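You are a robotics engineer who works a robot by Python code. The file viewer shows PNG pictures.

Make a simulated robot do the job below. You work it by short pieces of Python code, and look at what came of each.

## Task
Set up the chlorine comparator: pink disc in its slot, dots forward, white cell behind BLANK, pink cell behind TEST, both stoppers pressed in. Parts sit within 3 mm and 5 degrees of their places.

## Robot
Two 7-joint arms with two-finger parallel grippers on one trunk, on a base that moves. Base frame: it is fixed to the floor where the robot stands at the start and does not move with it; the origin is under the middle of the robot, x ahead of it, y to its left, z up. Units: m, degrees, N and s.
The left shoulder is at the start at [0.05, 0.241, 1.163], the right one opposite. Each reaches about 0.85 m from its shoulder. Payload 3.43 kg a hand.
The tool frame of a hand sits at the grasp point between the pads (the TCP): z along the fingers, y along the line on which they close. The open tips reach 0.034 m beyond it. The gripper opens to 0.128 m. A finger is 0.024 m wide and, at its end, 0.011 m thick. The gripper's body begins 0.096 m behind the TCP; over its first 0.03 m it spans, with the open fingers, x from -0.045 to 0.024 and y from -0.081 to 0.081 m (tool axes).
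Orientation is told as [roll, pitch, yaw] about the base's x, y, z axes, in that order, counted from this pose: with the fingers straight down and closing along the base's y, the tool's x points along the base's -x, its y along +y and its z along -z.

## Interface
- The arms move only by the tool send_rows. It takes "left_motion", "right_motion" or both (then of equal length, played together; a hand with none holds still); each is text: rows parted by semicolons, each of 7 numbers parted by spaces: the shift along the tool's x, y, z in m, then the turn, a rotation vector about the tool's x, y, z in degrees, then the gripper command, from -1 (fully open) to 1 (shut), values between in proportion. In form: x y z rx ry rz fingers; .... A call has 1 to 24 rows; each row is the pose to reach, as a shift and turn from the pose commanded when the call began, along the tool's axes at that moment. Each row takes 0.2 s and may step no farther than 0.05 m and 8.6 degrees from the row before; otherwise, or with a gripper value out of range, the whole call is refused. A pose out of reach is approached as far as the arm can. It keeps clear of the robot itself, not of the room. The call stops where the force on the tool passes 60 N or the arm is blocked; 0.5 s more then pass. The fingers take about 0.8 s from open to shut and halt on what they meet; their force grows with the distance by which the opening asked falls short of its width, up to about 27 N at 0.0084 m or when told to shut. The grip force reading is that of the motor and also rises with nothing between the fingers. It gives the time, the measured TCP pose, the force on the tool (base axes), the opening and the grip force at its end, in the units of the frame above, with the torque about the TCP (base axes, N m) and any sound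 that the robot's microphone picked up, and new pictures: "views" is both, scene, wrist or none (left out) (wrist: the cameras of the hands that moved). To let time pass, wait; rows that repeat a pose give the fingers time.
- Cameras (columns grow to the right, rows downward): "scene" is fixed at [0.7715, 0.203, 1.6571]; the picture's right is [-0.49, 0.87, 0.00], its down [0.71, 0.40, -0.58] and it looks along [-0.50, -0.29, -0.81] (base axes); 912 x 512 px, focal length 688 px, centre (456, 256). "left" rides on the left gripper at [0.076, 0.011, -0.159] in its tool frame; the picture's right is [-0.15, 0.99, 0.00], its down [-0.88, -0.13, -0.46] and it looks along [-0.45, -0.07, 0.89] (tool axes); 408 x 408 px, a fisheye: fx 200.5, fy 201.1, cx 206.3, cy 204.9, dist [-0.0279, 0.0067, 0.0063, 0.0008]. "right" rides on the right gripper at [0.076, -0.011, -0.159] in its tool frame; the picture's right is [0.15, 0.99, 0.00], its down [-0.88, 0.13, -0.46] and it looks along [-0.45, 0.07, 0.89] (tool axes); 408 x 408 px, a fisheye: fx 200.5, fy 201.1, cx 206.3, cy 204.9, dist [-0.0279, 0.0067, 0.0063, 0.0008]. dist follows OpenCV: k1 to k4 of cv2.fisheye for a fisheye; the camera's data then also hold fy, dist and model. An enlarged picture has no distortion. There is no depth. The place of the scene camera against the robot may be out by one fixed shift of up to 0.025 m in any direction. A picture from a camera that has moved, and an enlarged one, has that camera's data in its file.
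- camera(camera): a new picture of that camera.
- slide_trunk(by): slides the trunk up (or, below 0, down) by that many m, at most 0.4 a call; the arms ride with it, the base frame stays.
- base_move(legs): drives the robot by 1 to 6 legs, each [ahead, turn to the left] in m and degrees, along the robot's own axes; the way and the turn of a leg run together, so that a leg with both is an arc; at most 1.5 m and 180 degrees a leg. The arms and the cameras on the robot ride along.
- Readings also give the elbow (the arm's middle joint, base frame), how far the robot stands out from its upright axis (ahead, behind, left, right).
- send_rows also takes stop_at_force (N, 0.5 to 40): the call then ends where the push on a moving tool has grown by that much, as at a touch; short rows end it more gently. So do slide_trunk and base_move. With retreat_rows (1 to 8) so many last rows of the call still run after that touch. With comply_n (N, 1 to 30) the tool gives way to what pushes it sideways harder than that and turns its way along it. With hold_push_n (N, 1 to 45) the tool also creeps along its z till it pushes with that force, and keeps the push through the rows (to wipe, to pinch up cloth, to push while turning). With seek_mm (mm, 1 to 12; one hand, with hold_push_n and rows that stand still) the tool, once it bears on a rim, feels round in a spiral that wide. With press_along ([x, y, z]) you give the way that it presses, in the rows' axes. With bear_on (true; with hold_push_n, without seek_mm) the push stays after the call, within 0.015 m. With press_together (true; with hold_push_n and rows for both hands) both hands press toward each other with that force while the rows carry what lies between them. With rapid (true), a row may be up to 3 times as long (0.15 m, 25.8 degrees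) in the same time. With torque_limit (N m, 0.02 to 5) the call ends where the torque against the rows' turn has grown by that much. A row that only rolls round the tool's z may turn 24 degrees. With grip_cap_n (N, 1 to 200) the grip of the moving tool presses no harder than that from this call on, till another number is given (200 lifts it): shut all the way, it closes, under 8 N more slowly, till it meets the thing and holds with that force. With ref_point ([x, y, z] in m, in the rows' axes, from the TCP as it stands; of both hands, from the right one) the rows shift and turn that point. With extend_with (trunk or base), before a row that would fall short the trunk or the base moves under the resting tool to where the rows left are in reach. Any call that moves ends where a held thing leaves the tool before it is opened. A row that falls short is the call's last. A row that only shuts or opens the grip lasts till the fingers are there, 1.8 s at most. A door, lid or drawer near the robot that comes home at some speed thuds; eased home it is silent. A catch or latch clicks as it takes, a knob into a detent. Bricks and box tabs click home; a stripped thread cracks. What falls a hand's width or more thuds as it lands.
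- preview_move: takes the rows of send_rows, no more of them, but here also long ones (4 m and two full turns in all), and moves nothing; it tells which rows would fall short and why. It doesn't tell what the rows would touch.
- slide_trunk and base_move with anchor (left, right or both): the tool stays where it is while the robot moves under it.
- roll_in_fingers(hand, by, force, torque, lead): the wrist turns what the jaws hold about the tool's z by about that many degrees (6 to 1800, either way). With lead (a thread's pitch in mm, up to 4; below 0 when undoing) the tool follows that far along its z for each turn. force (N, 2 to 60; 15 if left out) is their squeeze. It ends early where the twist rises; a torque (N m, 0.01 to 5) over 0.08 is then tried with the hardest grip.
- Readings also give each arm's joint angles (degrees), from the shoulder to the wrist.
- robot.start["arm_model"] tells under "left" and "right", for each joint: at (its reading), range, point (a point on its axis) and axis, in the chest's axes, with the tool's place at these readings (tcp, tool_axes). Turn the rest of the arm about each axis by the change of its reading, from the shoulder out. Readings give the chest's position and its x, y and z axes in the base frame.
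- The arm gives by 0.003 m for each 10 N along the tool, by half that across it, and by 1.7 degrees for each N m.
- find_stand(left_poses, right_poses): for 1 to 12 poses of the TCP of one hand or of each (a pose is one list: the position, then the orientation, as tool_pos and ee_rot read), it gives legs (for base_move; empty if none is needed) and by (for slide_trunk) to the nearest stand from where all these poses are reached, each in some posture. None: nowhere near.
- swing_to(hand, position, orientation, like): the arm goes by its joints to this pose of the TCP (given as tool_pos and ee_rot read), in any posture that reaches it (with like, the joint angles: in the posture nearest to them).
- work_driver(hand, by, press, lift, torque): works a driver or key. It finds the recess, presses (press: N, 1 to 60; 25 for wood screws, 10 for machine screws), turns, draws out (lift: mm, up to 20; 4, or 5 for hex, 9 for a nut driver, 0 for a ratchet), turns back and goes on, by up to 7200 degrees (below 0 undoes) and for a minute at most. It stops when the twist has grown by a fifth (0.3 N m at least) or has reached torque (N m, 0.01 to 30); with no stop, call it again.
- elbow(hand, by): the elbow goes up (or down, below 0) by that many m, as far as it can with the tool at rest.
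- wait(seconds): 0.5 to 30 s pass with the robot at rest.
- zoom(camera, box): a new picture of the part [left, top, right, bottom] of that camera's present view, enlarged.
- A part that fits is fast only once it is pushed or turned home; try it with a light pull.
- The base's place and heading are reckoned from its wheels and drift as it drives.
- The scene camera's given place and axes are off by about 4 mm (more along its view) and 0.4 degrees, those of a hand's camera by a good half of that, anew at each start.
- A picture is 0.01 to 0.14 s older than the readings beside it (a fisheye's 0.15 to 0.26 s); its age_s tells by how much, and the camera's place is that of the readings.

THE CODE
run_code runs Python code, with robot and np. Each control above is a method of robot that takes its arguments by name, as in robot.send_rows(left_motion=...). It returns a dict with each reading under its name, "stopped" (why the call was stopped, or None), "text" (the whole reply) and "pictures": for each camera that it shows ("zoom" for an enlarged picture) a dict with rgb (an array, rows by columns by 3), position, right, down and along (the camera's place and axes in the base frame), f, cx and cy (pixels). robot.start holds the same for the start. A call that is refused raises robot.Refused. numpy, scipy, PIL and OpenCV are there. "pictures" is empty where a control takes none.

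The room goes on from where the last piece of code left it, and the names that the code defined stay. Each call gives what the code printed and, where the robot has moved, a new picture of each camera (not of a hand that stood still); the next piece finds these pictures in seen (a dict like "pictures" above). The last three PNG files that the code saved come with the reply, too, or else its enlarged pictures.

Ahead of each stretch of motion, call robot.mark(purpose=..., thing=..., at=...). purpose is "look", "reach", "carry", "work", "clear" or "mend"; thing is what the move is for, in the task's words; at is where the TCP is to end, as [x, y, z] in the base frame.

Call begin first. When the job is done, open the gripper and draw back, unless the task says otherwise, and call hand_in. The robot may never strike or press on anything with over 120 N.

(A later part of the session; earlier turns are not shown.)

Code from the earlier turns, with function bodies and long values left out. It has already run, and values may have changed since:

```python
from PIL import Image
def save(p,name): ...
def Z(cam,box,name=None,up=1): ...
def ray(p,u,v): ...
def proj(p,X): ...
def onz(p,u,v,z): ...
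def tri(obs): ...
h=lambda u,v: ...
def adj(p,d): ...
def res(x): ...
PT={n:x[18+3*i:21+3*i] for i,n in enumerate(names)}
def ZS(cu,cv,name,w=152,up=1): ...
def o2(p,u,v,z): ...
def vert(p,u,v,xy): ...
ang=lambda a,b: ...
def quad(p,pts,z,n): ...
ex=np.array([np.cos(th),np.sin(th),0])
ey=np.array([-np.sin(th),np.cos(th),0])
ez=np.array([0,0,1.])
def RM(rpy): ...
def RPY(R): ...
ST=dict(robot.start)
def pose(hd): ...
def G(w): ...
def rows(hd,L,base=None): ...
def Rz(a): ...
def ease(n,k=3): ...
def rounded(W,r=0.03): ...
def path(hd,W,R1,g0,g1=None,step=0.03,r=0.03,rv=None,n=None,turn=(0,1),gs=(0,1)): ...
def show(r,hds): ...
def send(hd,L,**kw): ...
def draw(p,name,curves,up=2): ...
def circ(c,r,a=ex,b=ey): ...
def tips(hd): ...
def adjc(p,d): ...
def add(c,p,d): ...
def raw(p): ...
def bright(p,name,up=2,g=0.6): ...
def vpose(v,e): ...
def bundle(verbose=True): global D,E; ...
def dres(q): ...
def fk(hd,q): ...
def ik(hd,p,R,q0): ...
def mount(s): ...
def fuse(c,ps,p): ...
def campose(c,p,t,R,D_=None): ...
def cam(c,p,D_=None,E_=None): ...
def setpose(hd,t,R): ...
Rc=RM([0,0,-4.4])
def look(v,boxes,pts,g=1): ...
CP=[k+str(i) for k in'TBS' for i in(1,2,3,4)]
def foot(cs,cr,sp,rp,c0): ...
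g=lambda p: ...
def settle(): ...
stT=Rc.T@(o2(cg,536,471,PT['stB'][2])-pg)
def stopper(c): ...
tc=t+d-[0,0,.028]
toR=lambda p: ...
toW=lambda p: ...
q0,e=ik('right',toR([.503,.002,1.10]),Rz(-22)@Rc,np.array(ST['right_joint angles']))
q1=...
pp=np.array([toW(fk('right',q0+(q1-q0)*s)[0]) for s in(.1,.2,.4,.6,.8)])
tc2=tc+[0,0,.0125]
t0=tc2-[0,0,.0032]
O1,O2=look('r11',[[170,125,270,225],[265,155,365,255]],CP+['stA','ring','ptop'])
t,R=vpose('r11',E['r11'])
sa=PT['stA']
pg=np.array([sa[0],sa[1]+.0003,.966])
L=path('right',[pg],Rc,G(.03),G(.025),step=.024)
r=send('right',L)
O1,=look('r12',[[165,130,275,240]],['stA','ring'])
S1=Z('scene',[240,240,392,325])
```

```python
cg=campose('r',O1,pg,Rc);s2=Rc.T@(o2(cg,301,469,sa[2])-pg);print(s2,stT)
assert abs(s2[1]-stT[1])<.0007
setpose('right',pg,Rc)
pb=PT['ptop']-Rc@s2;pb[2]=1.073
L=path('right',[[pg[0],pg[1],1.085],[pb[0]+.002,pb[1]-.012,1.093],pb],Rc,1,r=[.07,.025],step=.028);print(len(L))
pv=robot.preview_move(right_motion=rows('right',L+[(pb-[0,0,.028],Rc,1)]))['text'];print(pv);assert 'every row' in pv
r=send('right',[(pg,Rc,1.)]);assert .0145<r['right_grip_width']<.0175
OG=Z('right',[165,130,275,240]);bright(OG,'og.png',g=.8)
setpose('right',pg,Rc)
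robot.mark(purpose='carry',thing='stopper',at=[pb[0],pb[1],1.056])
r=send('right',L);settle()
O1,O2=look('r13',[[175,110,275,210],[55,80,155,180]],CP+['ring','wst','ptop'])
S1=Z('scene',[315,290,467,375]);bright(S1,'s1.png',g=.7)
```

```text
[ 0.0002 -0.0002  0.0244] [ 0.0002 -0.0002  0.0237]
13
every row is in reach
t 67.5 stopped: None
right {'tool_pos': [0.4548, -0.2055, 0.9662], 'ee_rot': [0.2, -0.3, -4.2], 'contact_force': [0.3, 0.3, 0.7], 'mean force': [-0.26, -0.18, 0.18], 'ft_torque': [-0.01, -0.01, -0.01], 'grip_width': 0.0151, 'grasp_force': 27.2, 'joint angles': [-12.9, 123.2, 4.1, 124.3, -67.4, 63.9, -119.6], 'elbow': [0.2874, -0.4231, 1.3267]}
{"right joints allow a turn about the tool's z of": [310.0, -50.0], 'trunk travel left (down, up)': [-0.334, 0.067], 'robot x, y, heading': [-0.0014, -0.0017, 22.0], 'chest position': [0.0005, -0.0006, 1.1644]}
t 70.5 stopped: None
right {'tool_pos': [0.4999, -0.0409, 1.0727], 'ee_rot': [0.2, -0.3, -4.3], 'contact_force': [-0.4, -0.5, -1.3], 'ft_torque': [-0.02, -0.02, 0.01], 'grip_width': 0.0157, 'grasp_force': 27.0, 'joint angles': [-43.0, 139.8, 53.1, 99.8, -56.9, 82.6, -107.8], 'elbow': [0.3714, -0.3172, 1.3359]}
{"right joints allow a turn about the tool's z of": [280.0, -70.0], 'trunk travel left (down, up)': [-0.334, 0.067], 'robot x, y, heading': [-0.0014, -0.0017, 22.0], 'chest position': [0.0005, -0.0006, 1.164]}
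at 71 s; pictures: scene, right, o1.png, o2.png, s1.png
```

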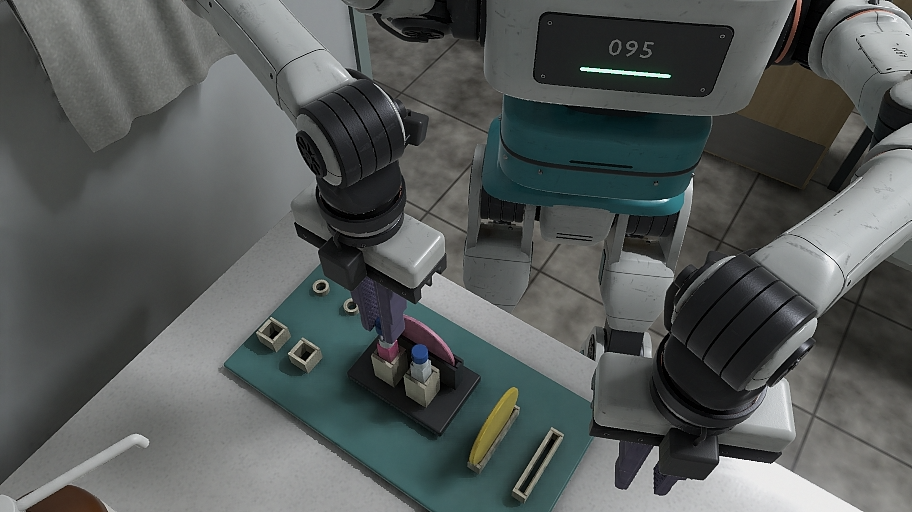

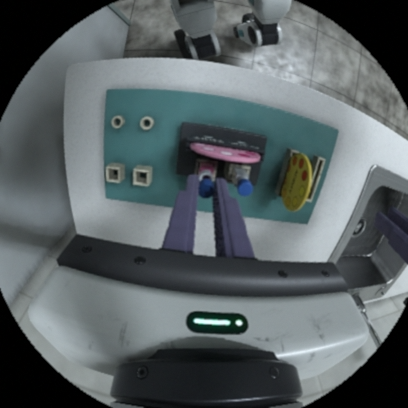

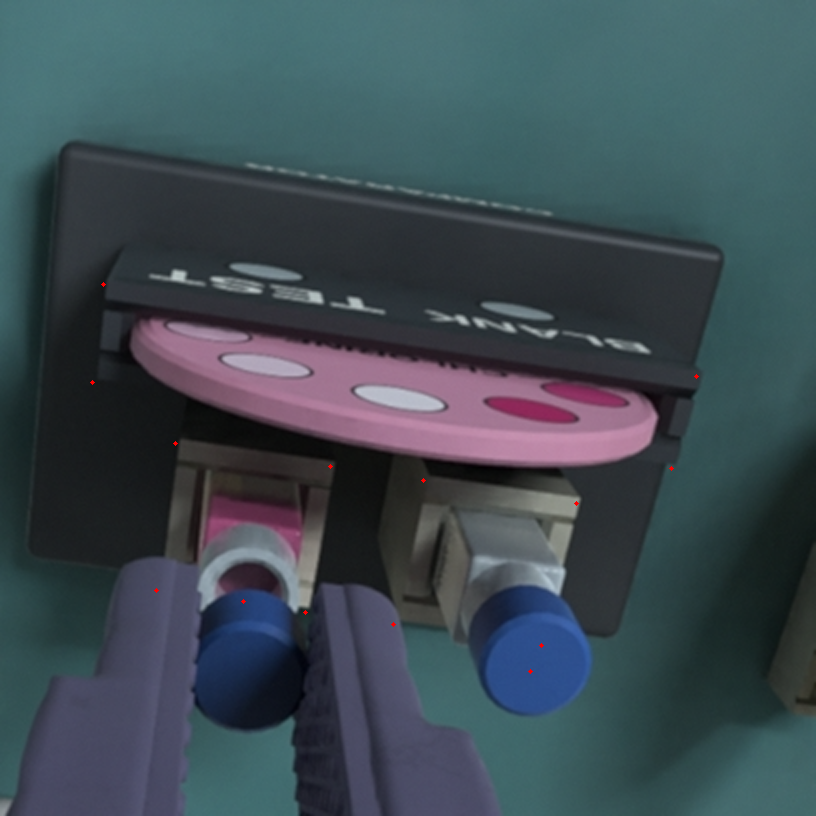

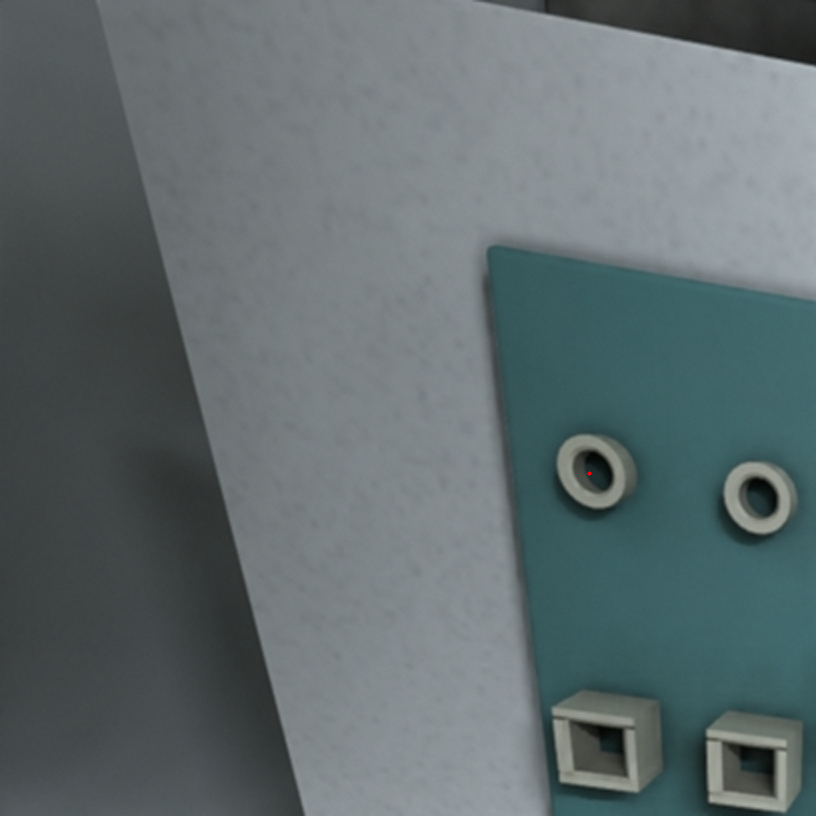

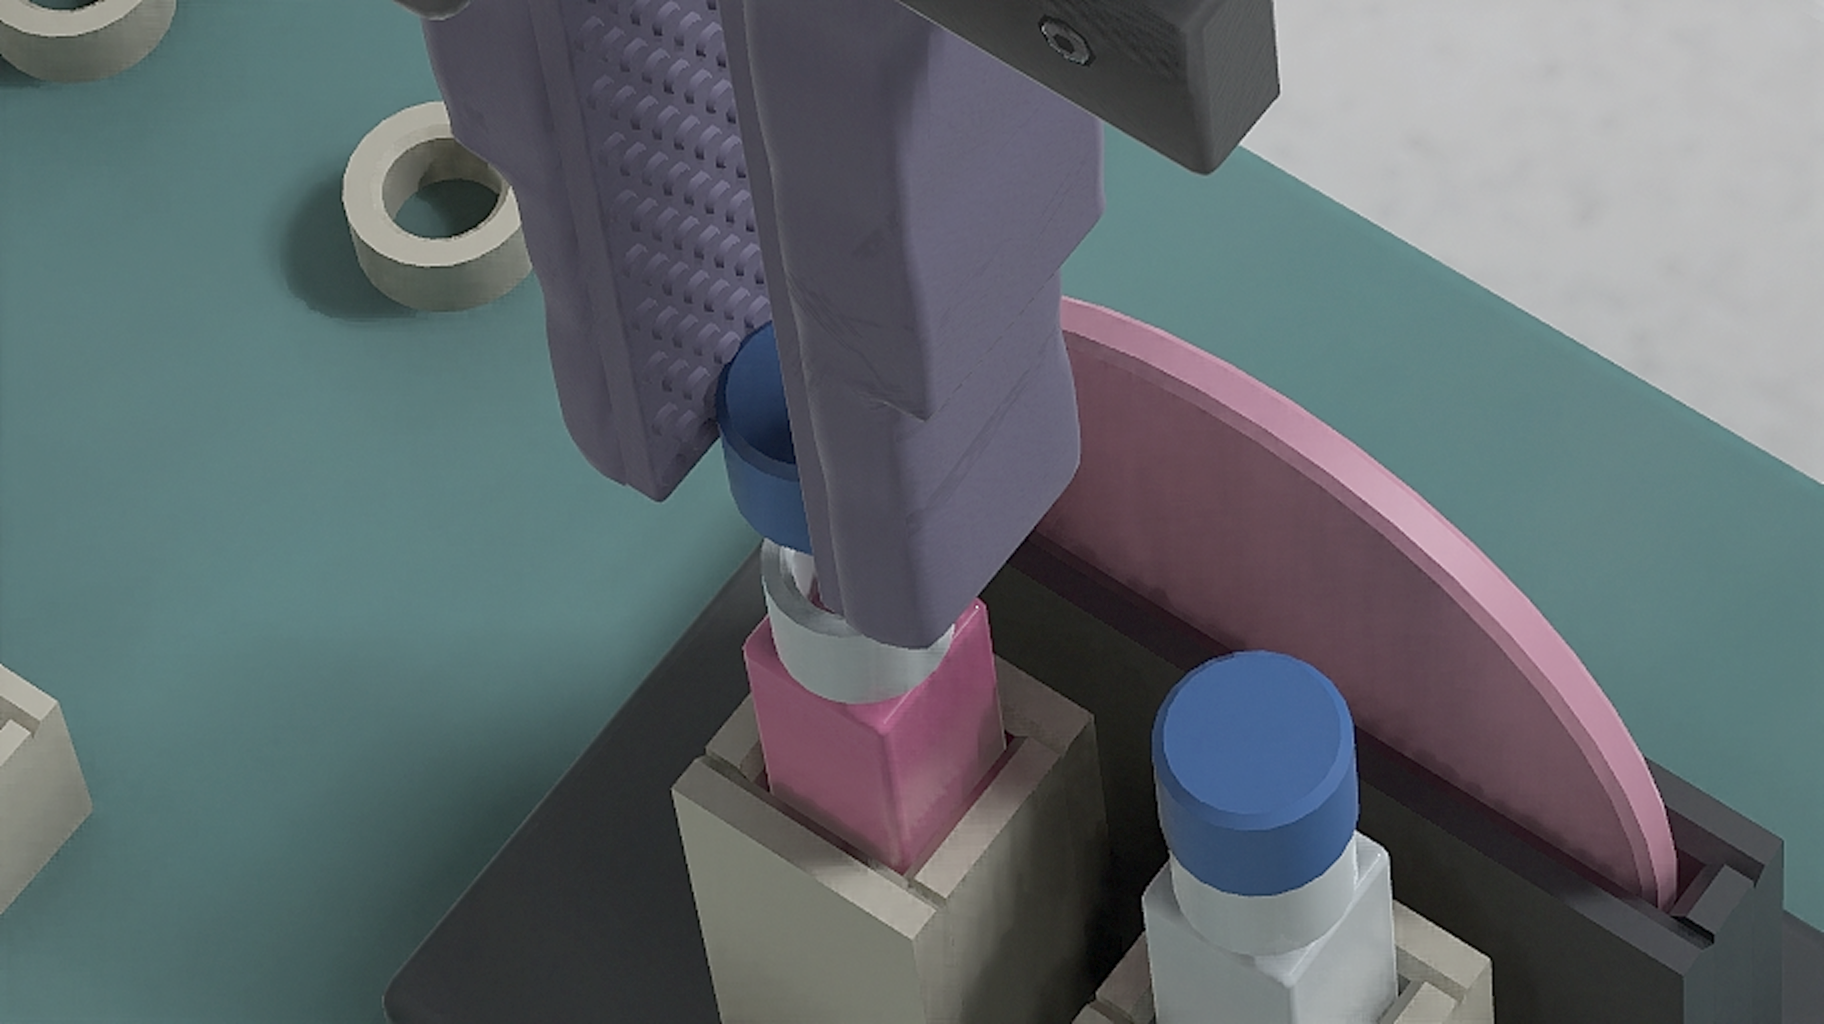

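```python
add('r',O1,{'T1':(180,438),'T2':(335,461),'B1':(427,475),'B2':(581,497),'B4':(398,620),'S1':(107,281),'S2':(702,371),'S3':(677,463),'S4':(97,378),'wst':(535,664)})
add('r',O2,{'ring':(591,471)})
bundle(False)
t,R=vpose('r13',E['r13']);cr=cam('r',O1);cs=cam('s',S1)
c=t+R@s2;c2=o2(cr,247,674,c[2]);print(c,c2,PT['ptop'])
draw(cs,'s0.png',stopper(c2)+[circ(PT['ptop'],.0079)],up=1)
d=PT['ptop']-c2;d[2]=0;print(d);assert np.linalg.norm(d)<.0016
trav=c[2]-PT['wst'][2];print(trav)
setpose('right',t,R)
robot.mark(purpose='work',thing='stopper',at=list(t+d-[0,0,trav]))
zs=[.003,.007]+[trav+k for k in(-.007,-.004,-.002,0,.002,.004,.006,.008,.0094)]
r=send('right',[(t+d+[0,0,-z],R,1) for z in zs],stop_at_force=20)
S1=Z('scene',[315,290,467,375]);bright(S1,'s1.png',g=.7)
```

```text
cost 75.43077352163263 max 3.628949837750873
r13 [ 0.5006 -0.0419  1.0729] [ 0.12 -0.34 -4.41]
ring [ 0.4414 -0.1864  0.9294]
stA [ 0.4557 -0.2065  0.9416]
stB [ 0.4451 -0.1365  0.9421]
pink [ 0.5299 -0.1433  1.0045]
white [ 0.526  -0.1931  1.0043]
T [ 0.4996 -0.0425  0.9827] -4.25 [0.9826 0.9829 0.9828 0.9826]
B [0.5028 0.0014 0.983 ] -3.84 [0.9827 0.9833 0.9832 0.9827]
S [ 0.4713 -0.0184  0.9827] -4.25 [0.983  0.9825 0.9828 0.9826]
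[ 0.5006 -0.042   1.0485] [ 0.5    -0.0425  1.0485] [ 0.4995 -0.0423  1.019 ]
[-0.0004  0.0002  0.    ]
0.017006699911810808
t 73.5 stopped: None
right {'tool_pos': [0.4981, -0.0415, 1.0549], 'ee_rot': [0.2, -0.7, -4.1], 'contact_force': [-0.2, -0.5, 18.5], 'ft_torque': [-0.1, 0.04, 0.03], 'grip_width': 0.0157, 'grasp_force': 26.9, 'joint angles': [-44.0, 139.5, 51.9, 101.7, -58.4, 79.8, -106.9], 'elbow': [0.3753, -0.3119, 1.3307]}
{"right joints allow a turn about the tool's z of": [280.0, -70.0], 'trunk travel left (down, up)': [-0.334, 0.067], 'robot x, y, heading': [-0.0014, -0.0017, 22.0], 'chest position': [-0.0024, 0.0004, 1.1631], 'heard': 'snap'}
at 74 s; pictures: scene, right, s0.png, s1.png
```

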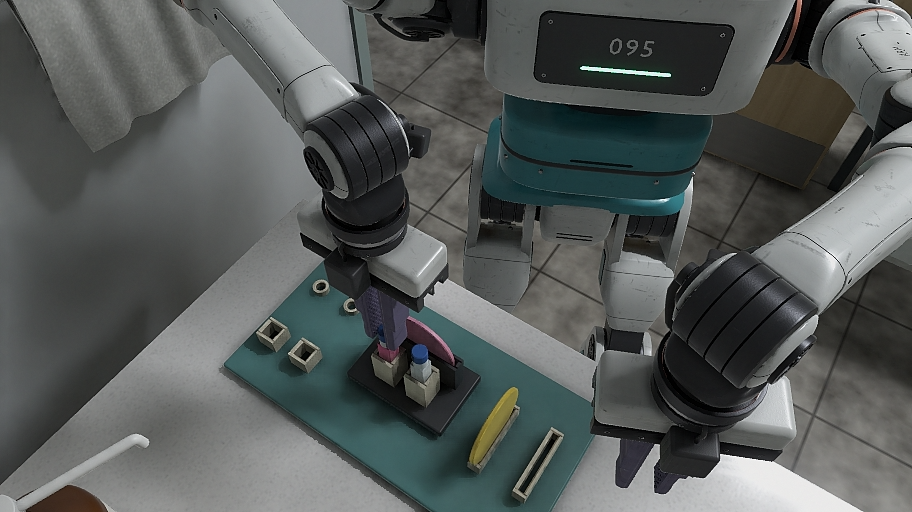

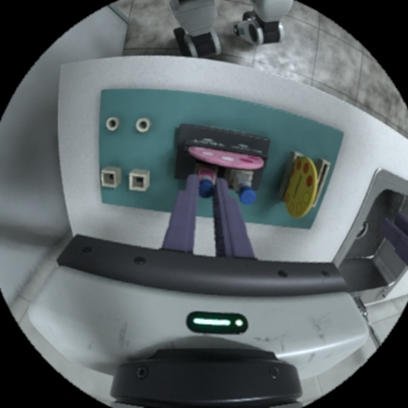

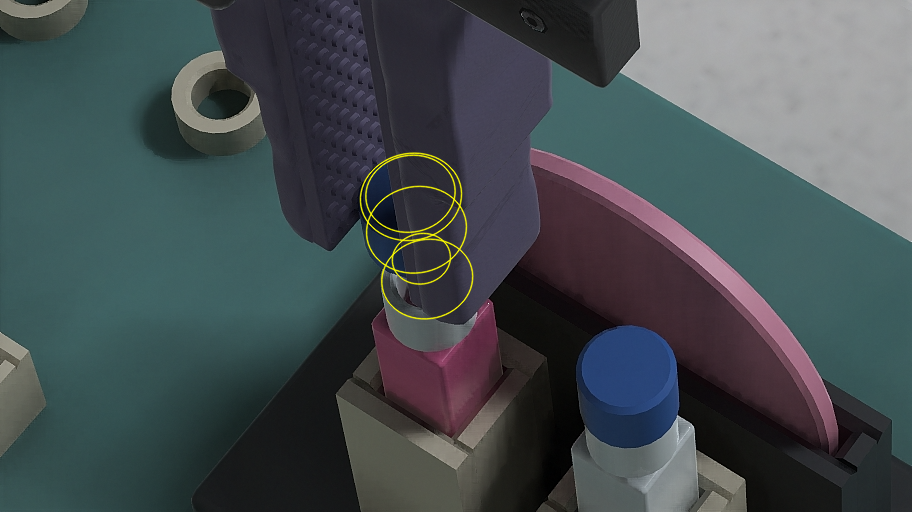

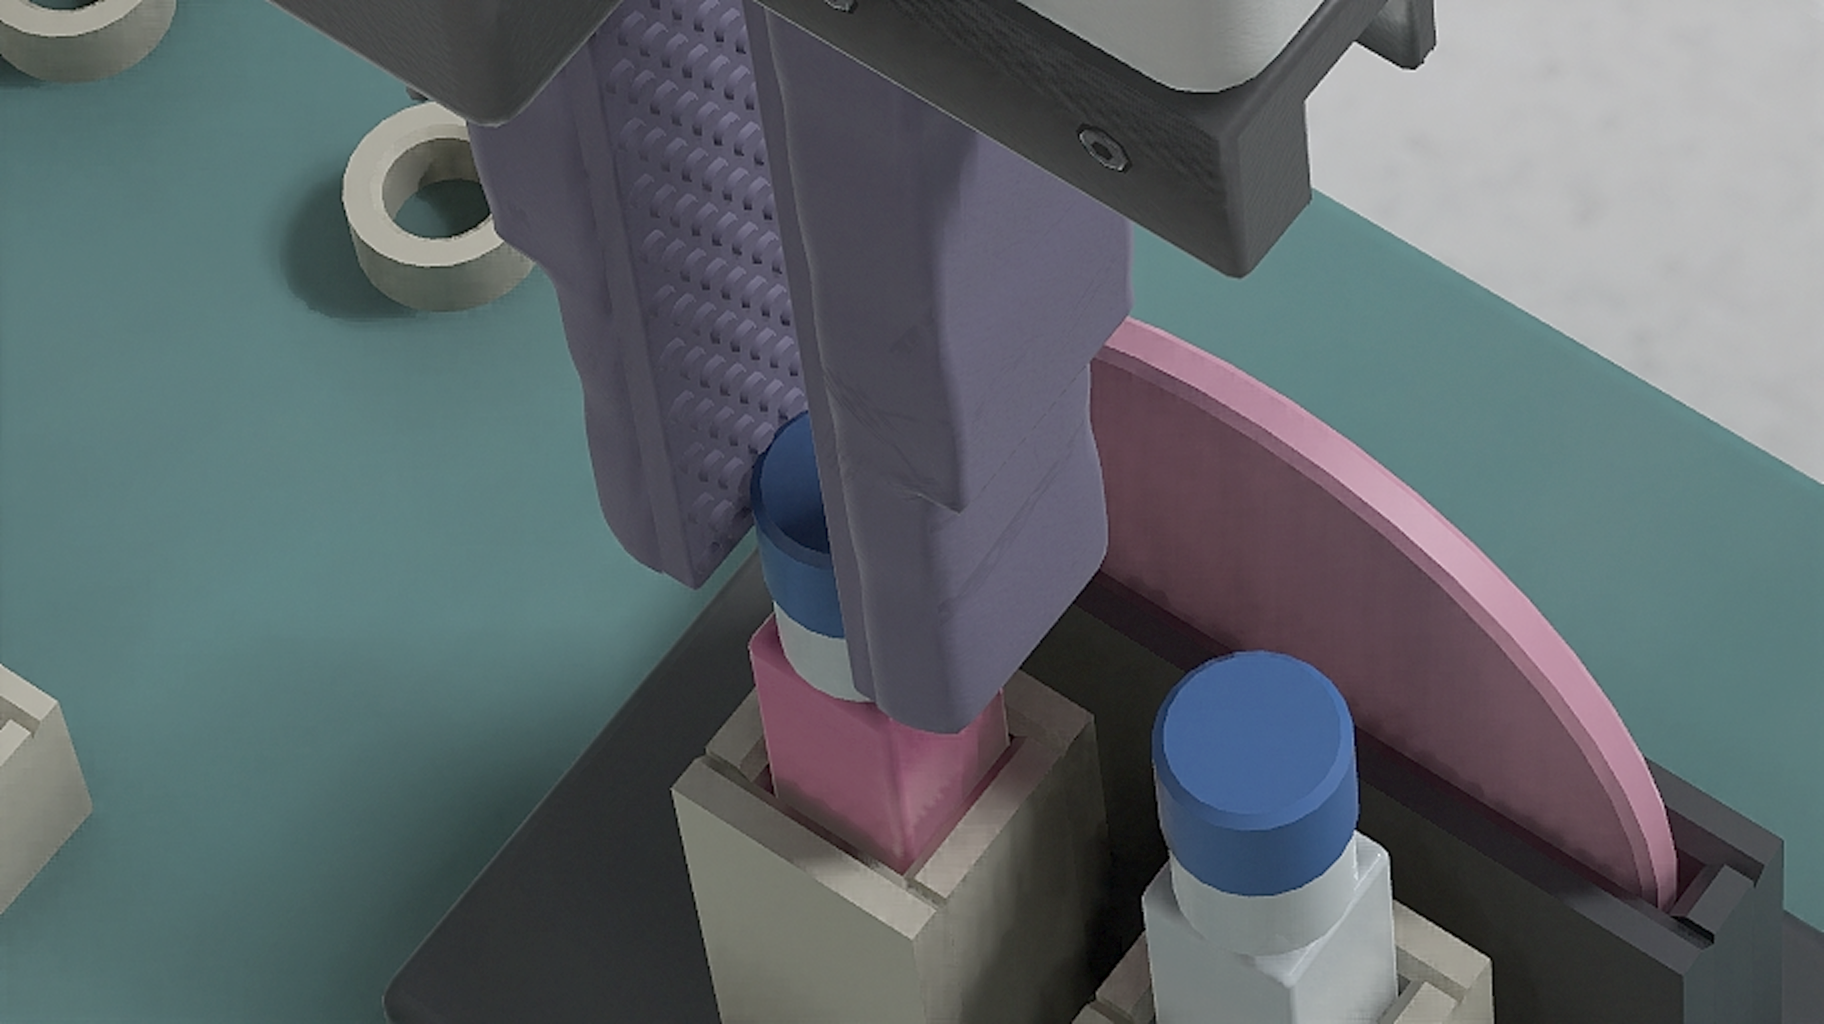

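```python
tc=t+d-[0,0,zs[-1]];setpose('right',tc,R)
r=send('right',[(tc+[0,0,z],R,1) for z in(.005,.009,.0125)])
S2=Z('scene',[315,290,467,375])
Image.fromarray((255*(np.concatenate([S1['rgb'][150:,280:630],S2['rgb'][150:,280:630]],1)/255.)**.7).astype(np.uint8)).resize((1400,724),Image.BICUBIC).save('s1.png')
```

```text
t 74.5 stopped: None
right {'tool_pos': [0.4987, -0.0424, 1.0589], 'ee_rot': [0.1, -0.2, -4.4], 'contact_force': [-0.7, 0.0, -0.3], 'ft_torque': [0.0, 0.01, 0.0], 'grip_width': 0.0157, 'grasp_force': 27.0, 'joint angles': [-43.6, 139.6, 52.0, 101.3, -57.8, 80.5, -107.2], 'elbow': [0.3716, -0.3141, 1.3335]}
{"right joints allow a turn about the tool's z of": [280.0, -70.0], 'trunk travel left (down, up)': [-0.334, 0.067], 'robot x, y, heading': [-0.0014, -0.0017, 22.0], 'chest position': [-0.0007, 0.0004, 1.1633]}
at 74 s; pictures: scene, right, s1.png
```

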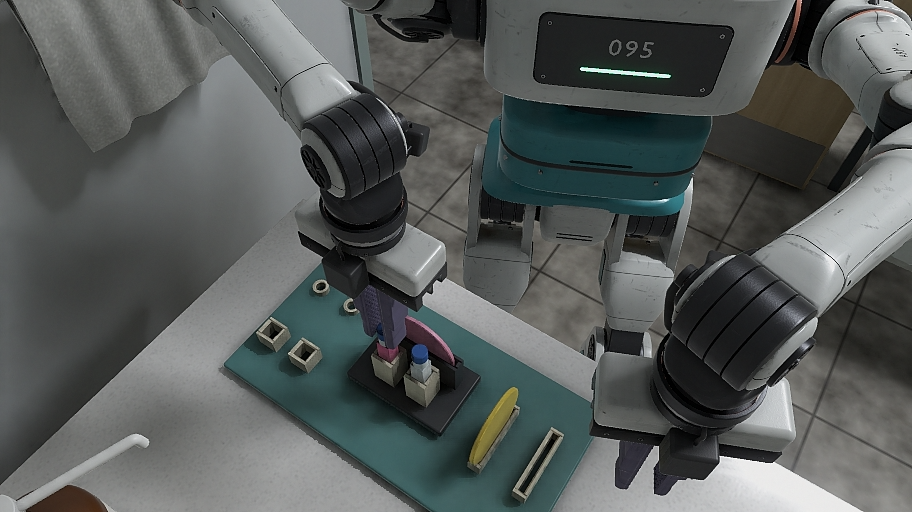

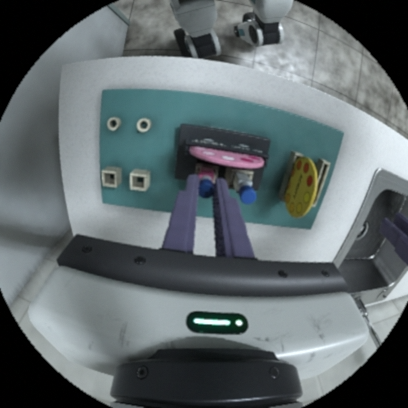

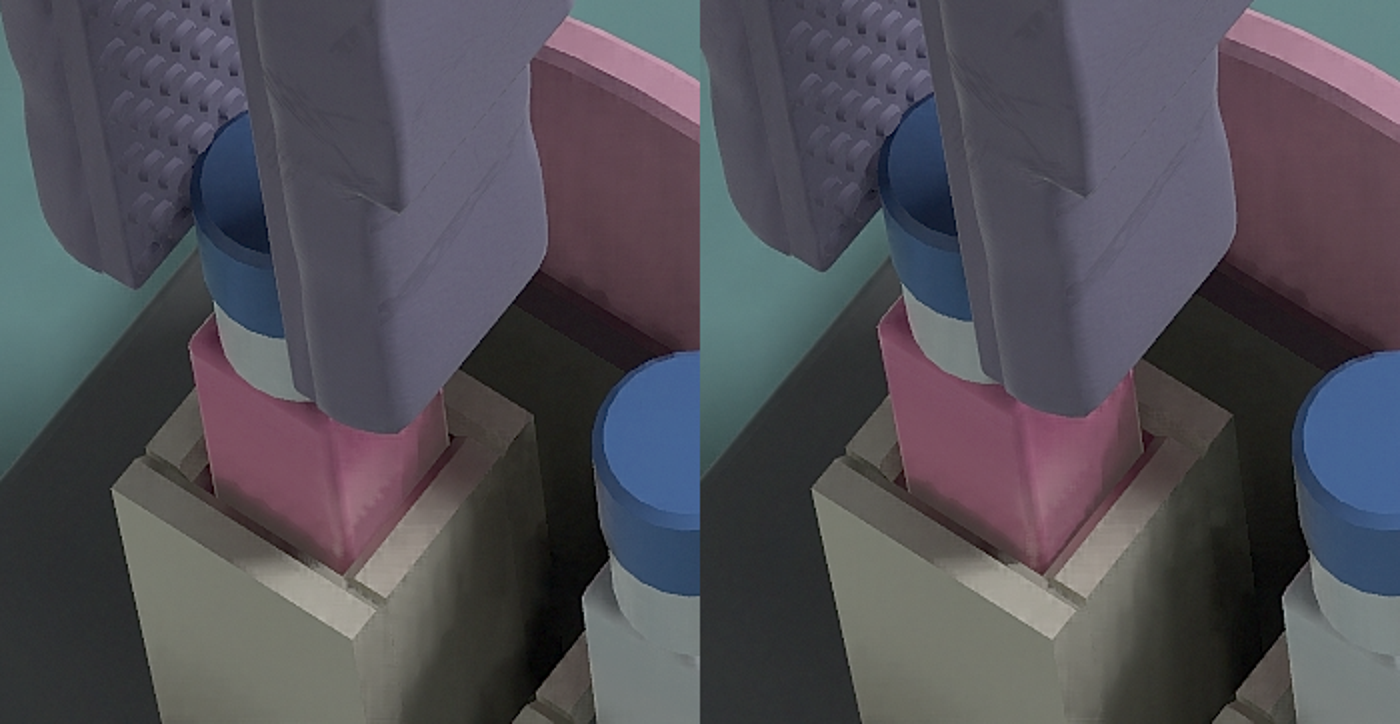

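```python
tc2=tc+[0,0,.0125];setpose('right',tc2,R);t0=tc2-[0,0,.0037]
r=send('right',[(t0,R,1)]);setpose('right',t0,R)
end=[.44,-.10,1.14]
robot.mark(purpose='clear',thing='stopper',at=end)
L=[(t0,R,G(.03))]+path('right',[t0+[0,0,.06],end],R,G(.03),-1,r=.035,step=.026,gs=(.3,1))
pv=robot.preview_move(right_motion=rows('right',L))['text'];print(pv);assert 'every row' in pv
r=send('right',L);settle()
O1,=look('r14',[[200,145,290,235]],CP+['wst'])
S1=Z('scene',[320,300,500,410]);bright(S1,'s1.png',g=.7)
LL=Z('left',[15,105,80,150]);bright(LL,'l1.png',g=.8)
```

```text
t 75.0 stopped: None
right {'tool_pos': [0.4991, -0.043, 1.0557], 'ee_rot': [0.1, -0.2, -4.3], 'contact_force': [-0.1, -0.3, 2.6], 'ft_torque': [-0.02, 0.01, 0.02], 'grip_width': 0.0157, 'grasp_force': 27.5, 'joint angles': [-43.8, 139.6, 51.8, 101.6, -58.0, 80.1, -107.1], 'elbow': [0.3746, -0.3112, 1.3307]}
{"right joints allow a turn about the tool's z of": [280.0, -70.0], 'trunk travel left (down, up)': [-0.334, 0.067], 'robot x, y, heading': [-0.0014, -0.0017, 22.0], 'chest position': [-0.0006, 0.0004, 1.1634]}
every row is in reach
t 77.4 stopped: None
right {'tool_pos': [0.4404, -0.0994, 1.1405], 'ee_rot': [0.0, 0.0, -4.2], 'contact_force': [0.0, -0.1, 0.4], 'ft_torque': [0.02, -0.03, 0.0], 'grip_width': 0.1279, 'grasp_force': 0.1, 'joint angles': [-28.3, 129.6, 54.4, 109.3, -51.5, 94.2, -105.5], 'elbow': [0.3239, -0.3752, 1.3448]}
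{"right joints allow a turn about the tool's z of": [290.0, -70.0], 'trunk travel left (down, up)': [-0.334, 0.067], 'robot x, y, heading': [-0.0014, -0.0017, 22.0], 'chest position': [-0.0006, 0.0004, 1.1628]}
at 78 s; pictures: scene, right, o1.png, s1.png, l1.png
```

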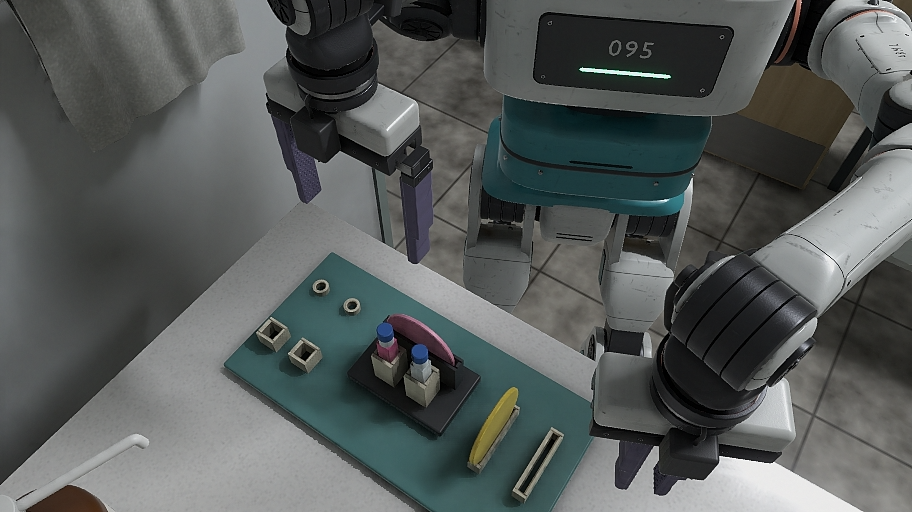

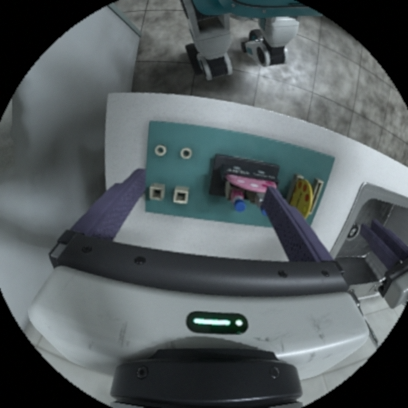

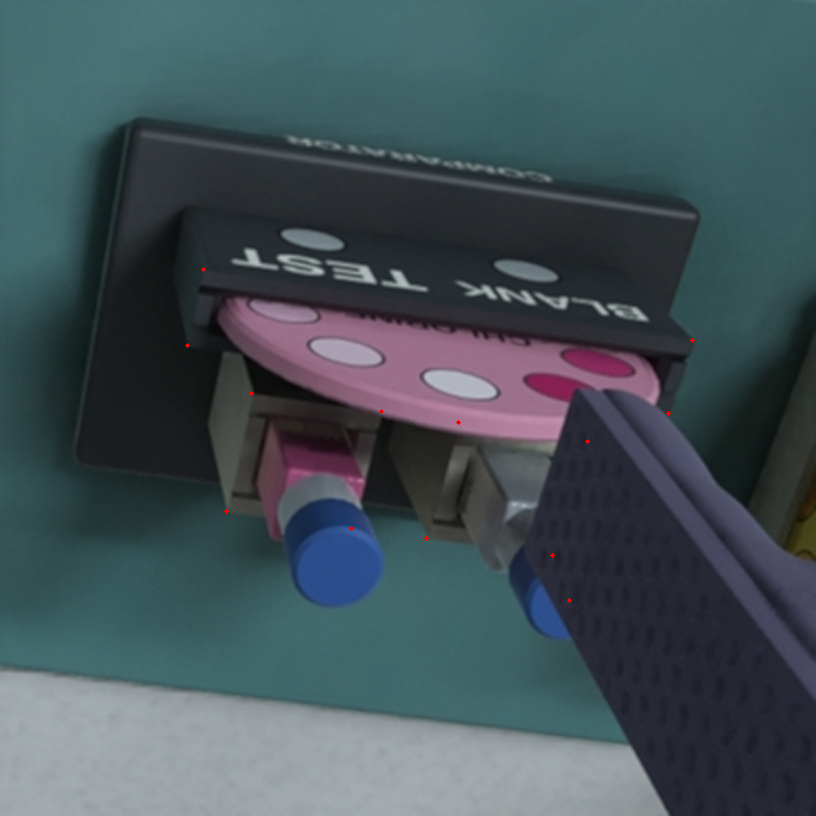

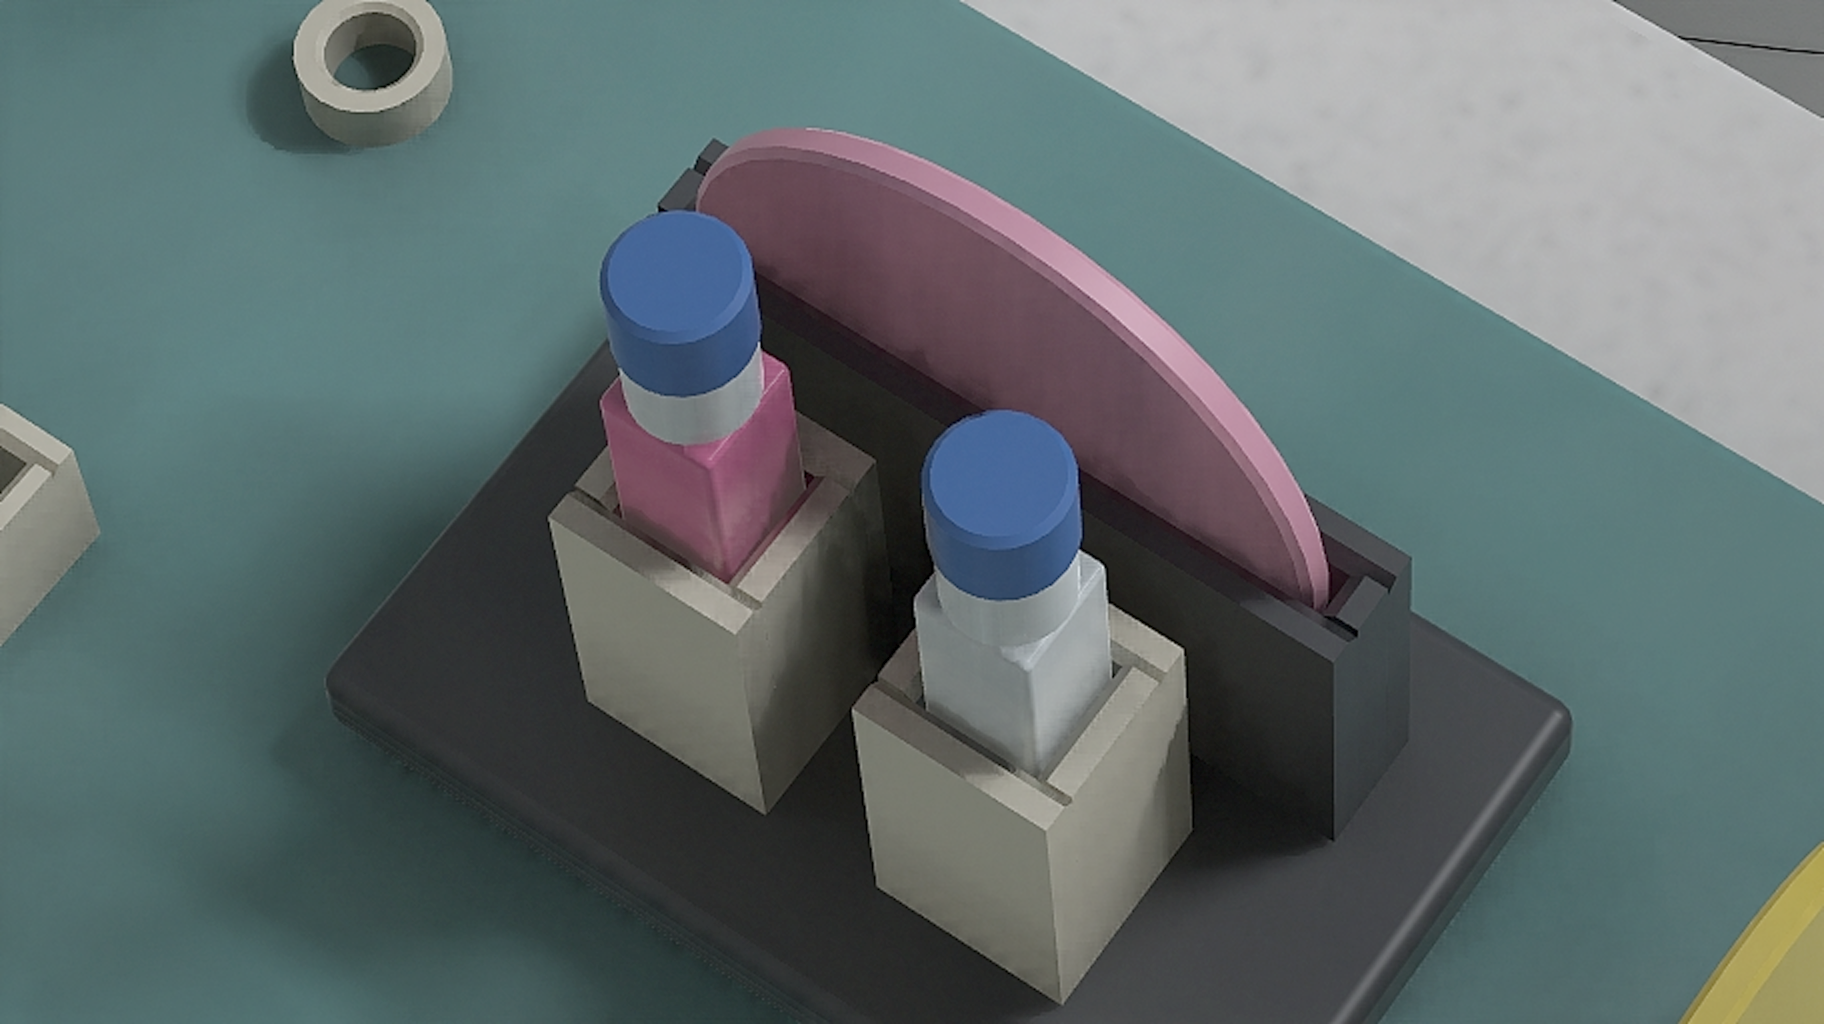

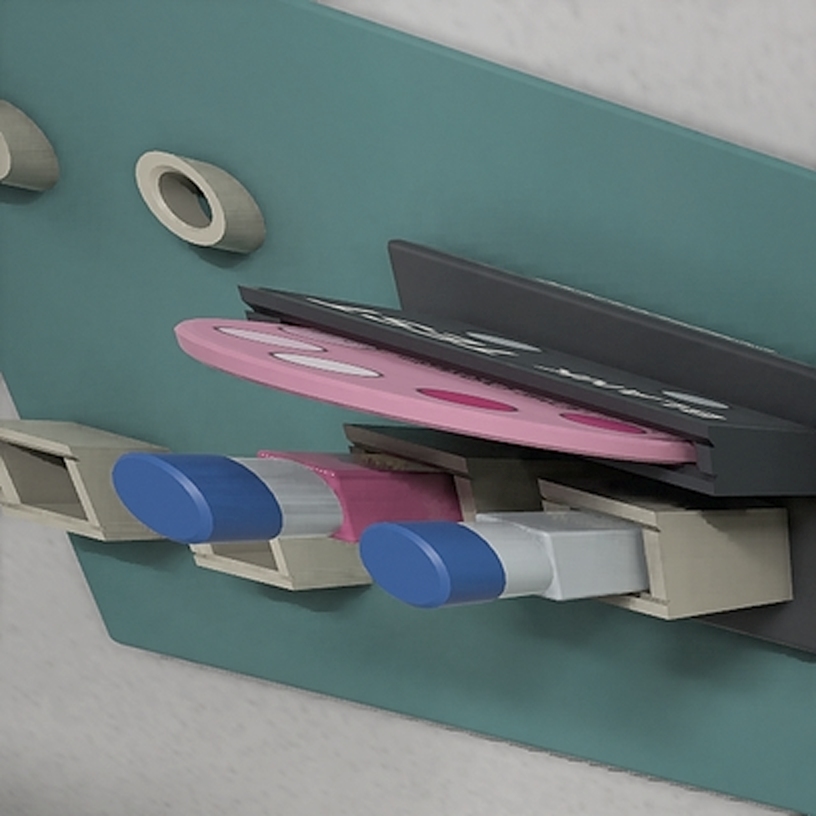

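```python
cs=cam('s',S1);cr=cam('r',O1)
ps_,e=tri([(cs,677/2,272/2),(cr,336/2,566/2)]);print('pink stopper top',ps_,e,'vs well',ps_-PT['T'])
print('white stopper top',PT['wst'],'vs well',PT['wst']-PT['B'])
floor=vert(cs,1334,839,PT['S3'])[2];print('floor',floor)
c=PT['S'].copy();c[2]=floor+.045
draw(cs,'s1.png',[circ(c+s*.0025*ex,.044,ey,ez) for s in(-1,1)],up=1)
```

```text
pink stopper top [ 0.4988 -0.0432  1.0316] [np.float64(0.0), np.float64(0.0)] vs well [-0.0008 -0.0007  0.0488]
white stopper top [0.5027 0.0011 1.0315] vs well [-0.0001 -0.0003  0.0485]
floor 0.9357227382155233
at 78 s; pictures: s1.png
```

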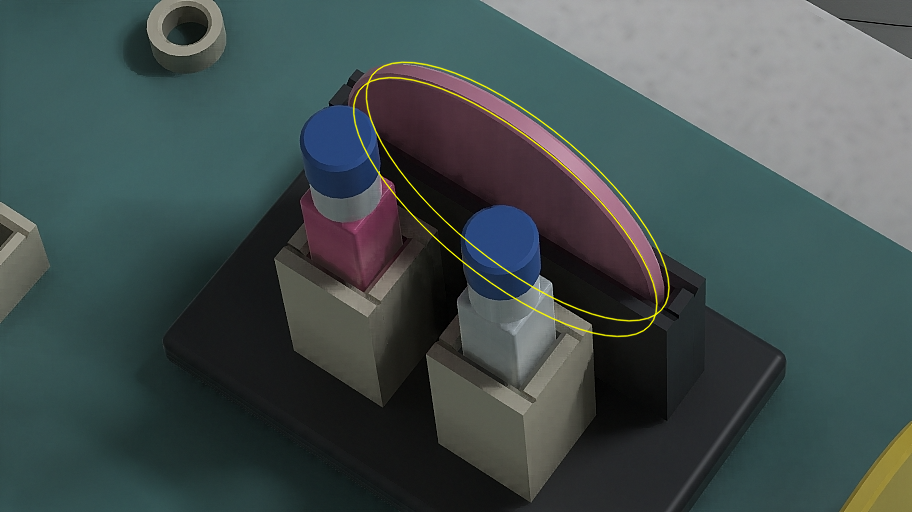

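Request:
hand_in()

```text
Handed in.
```

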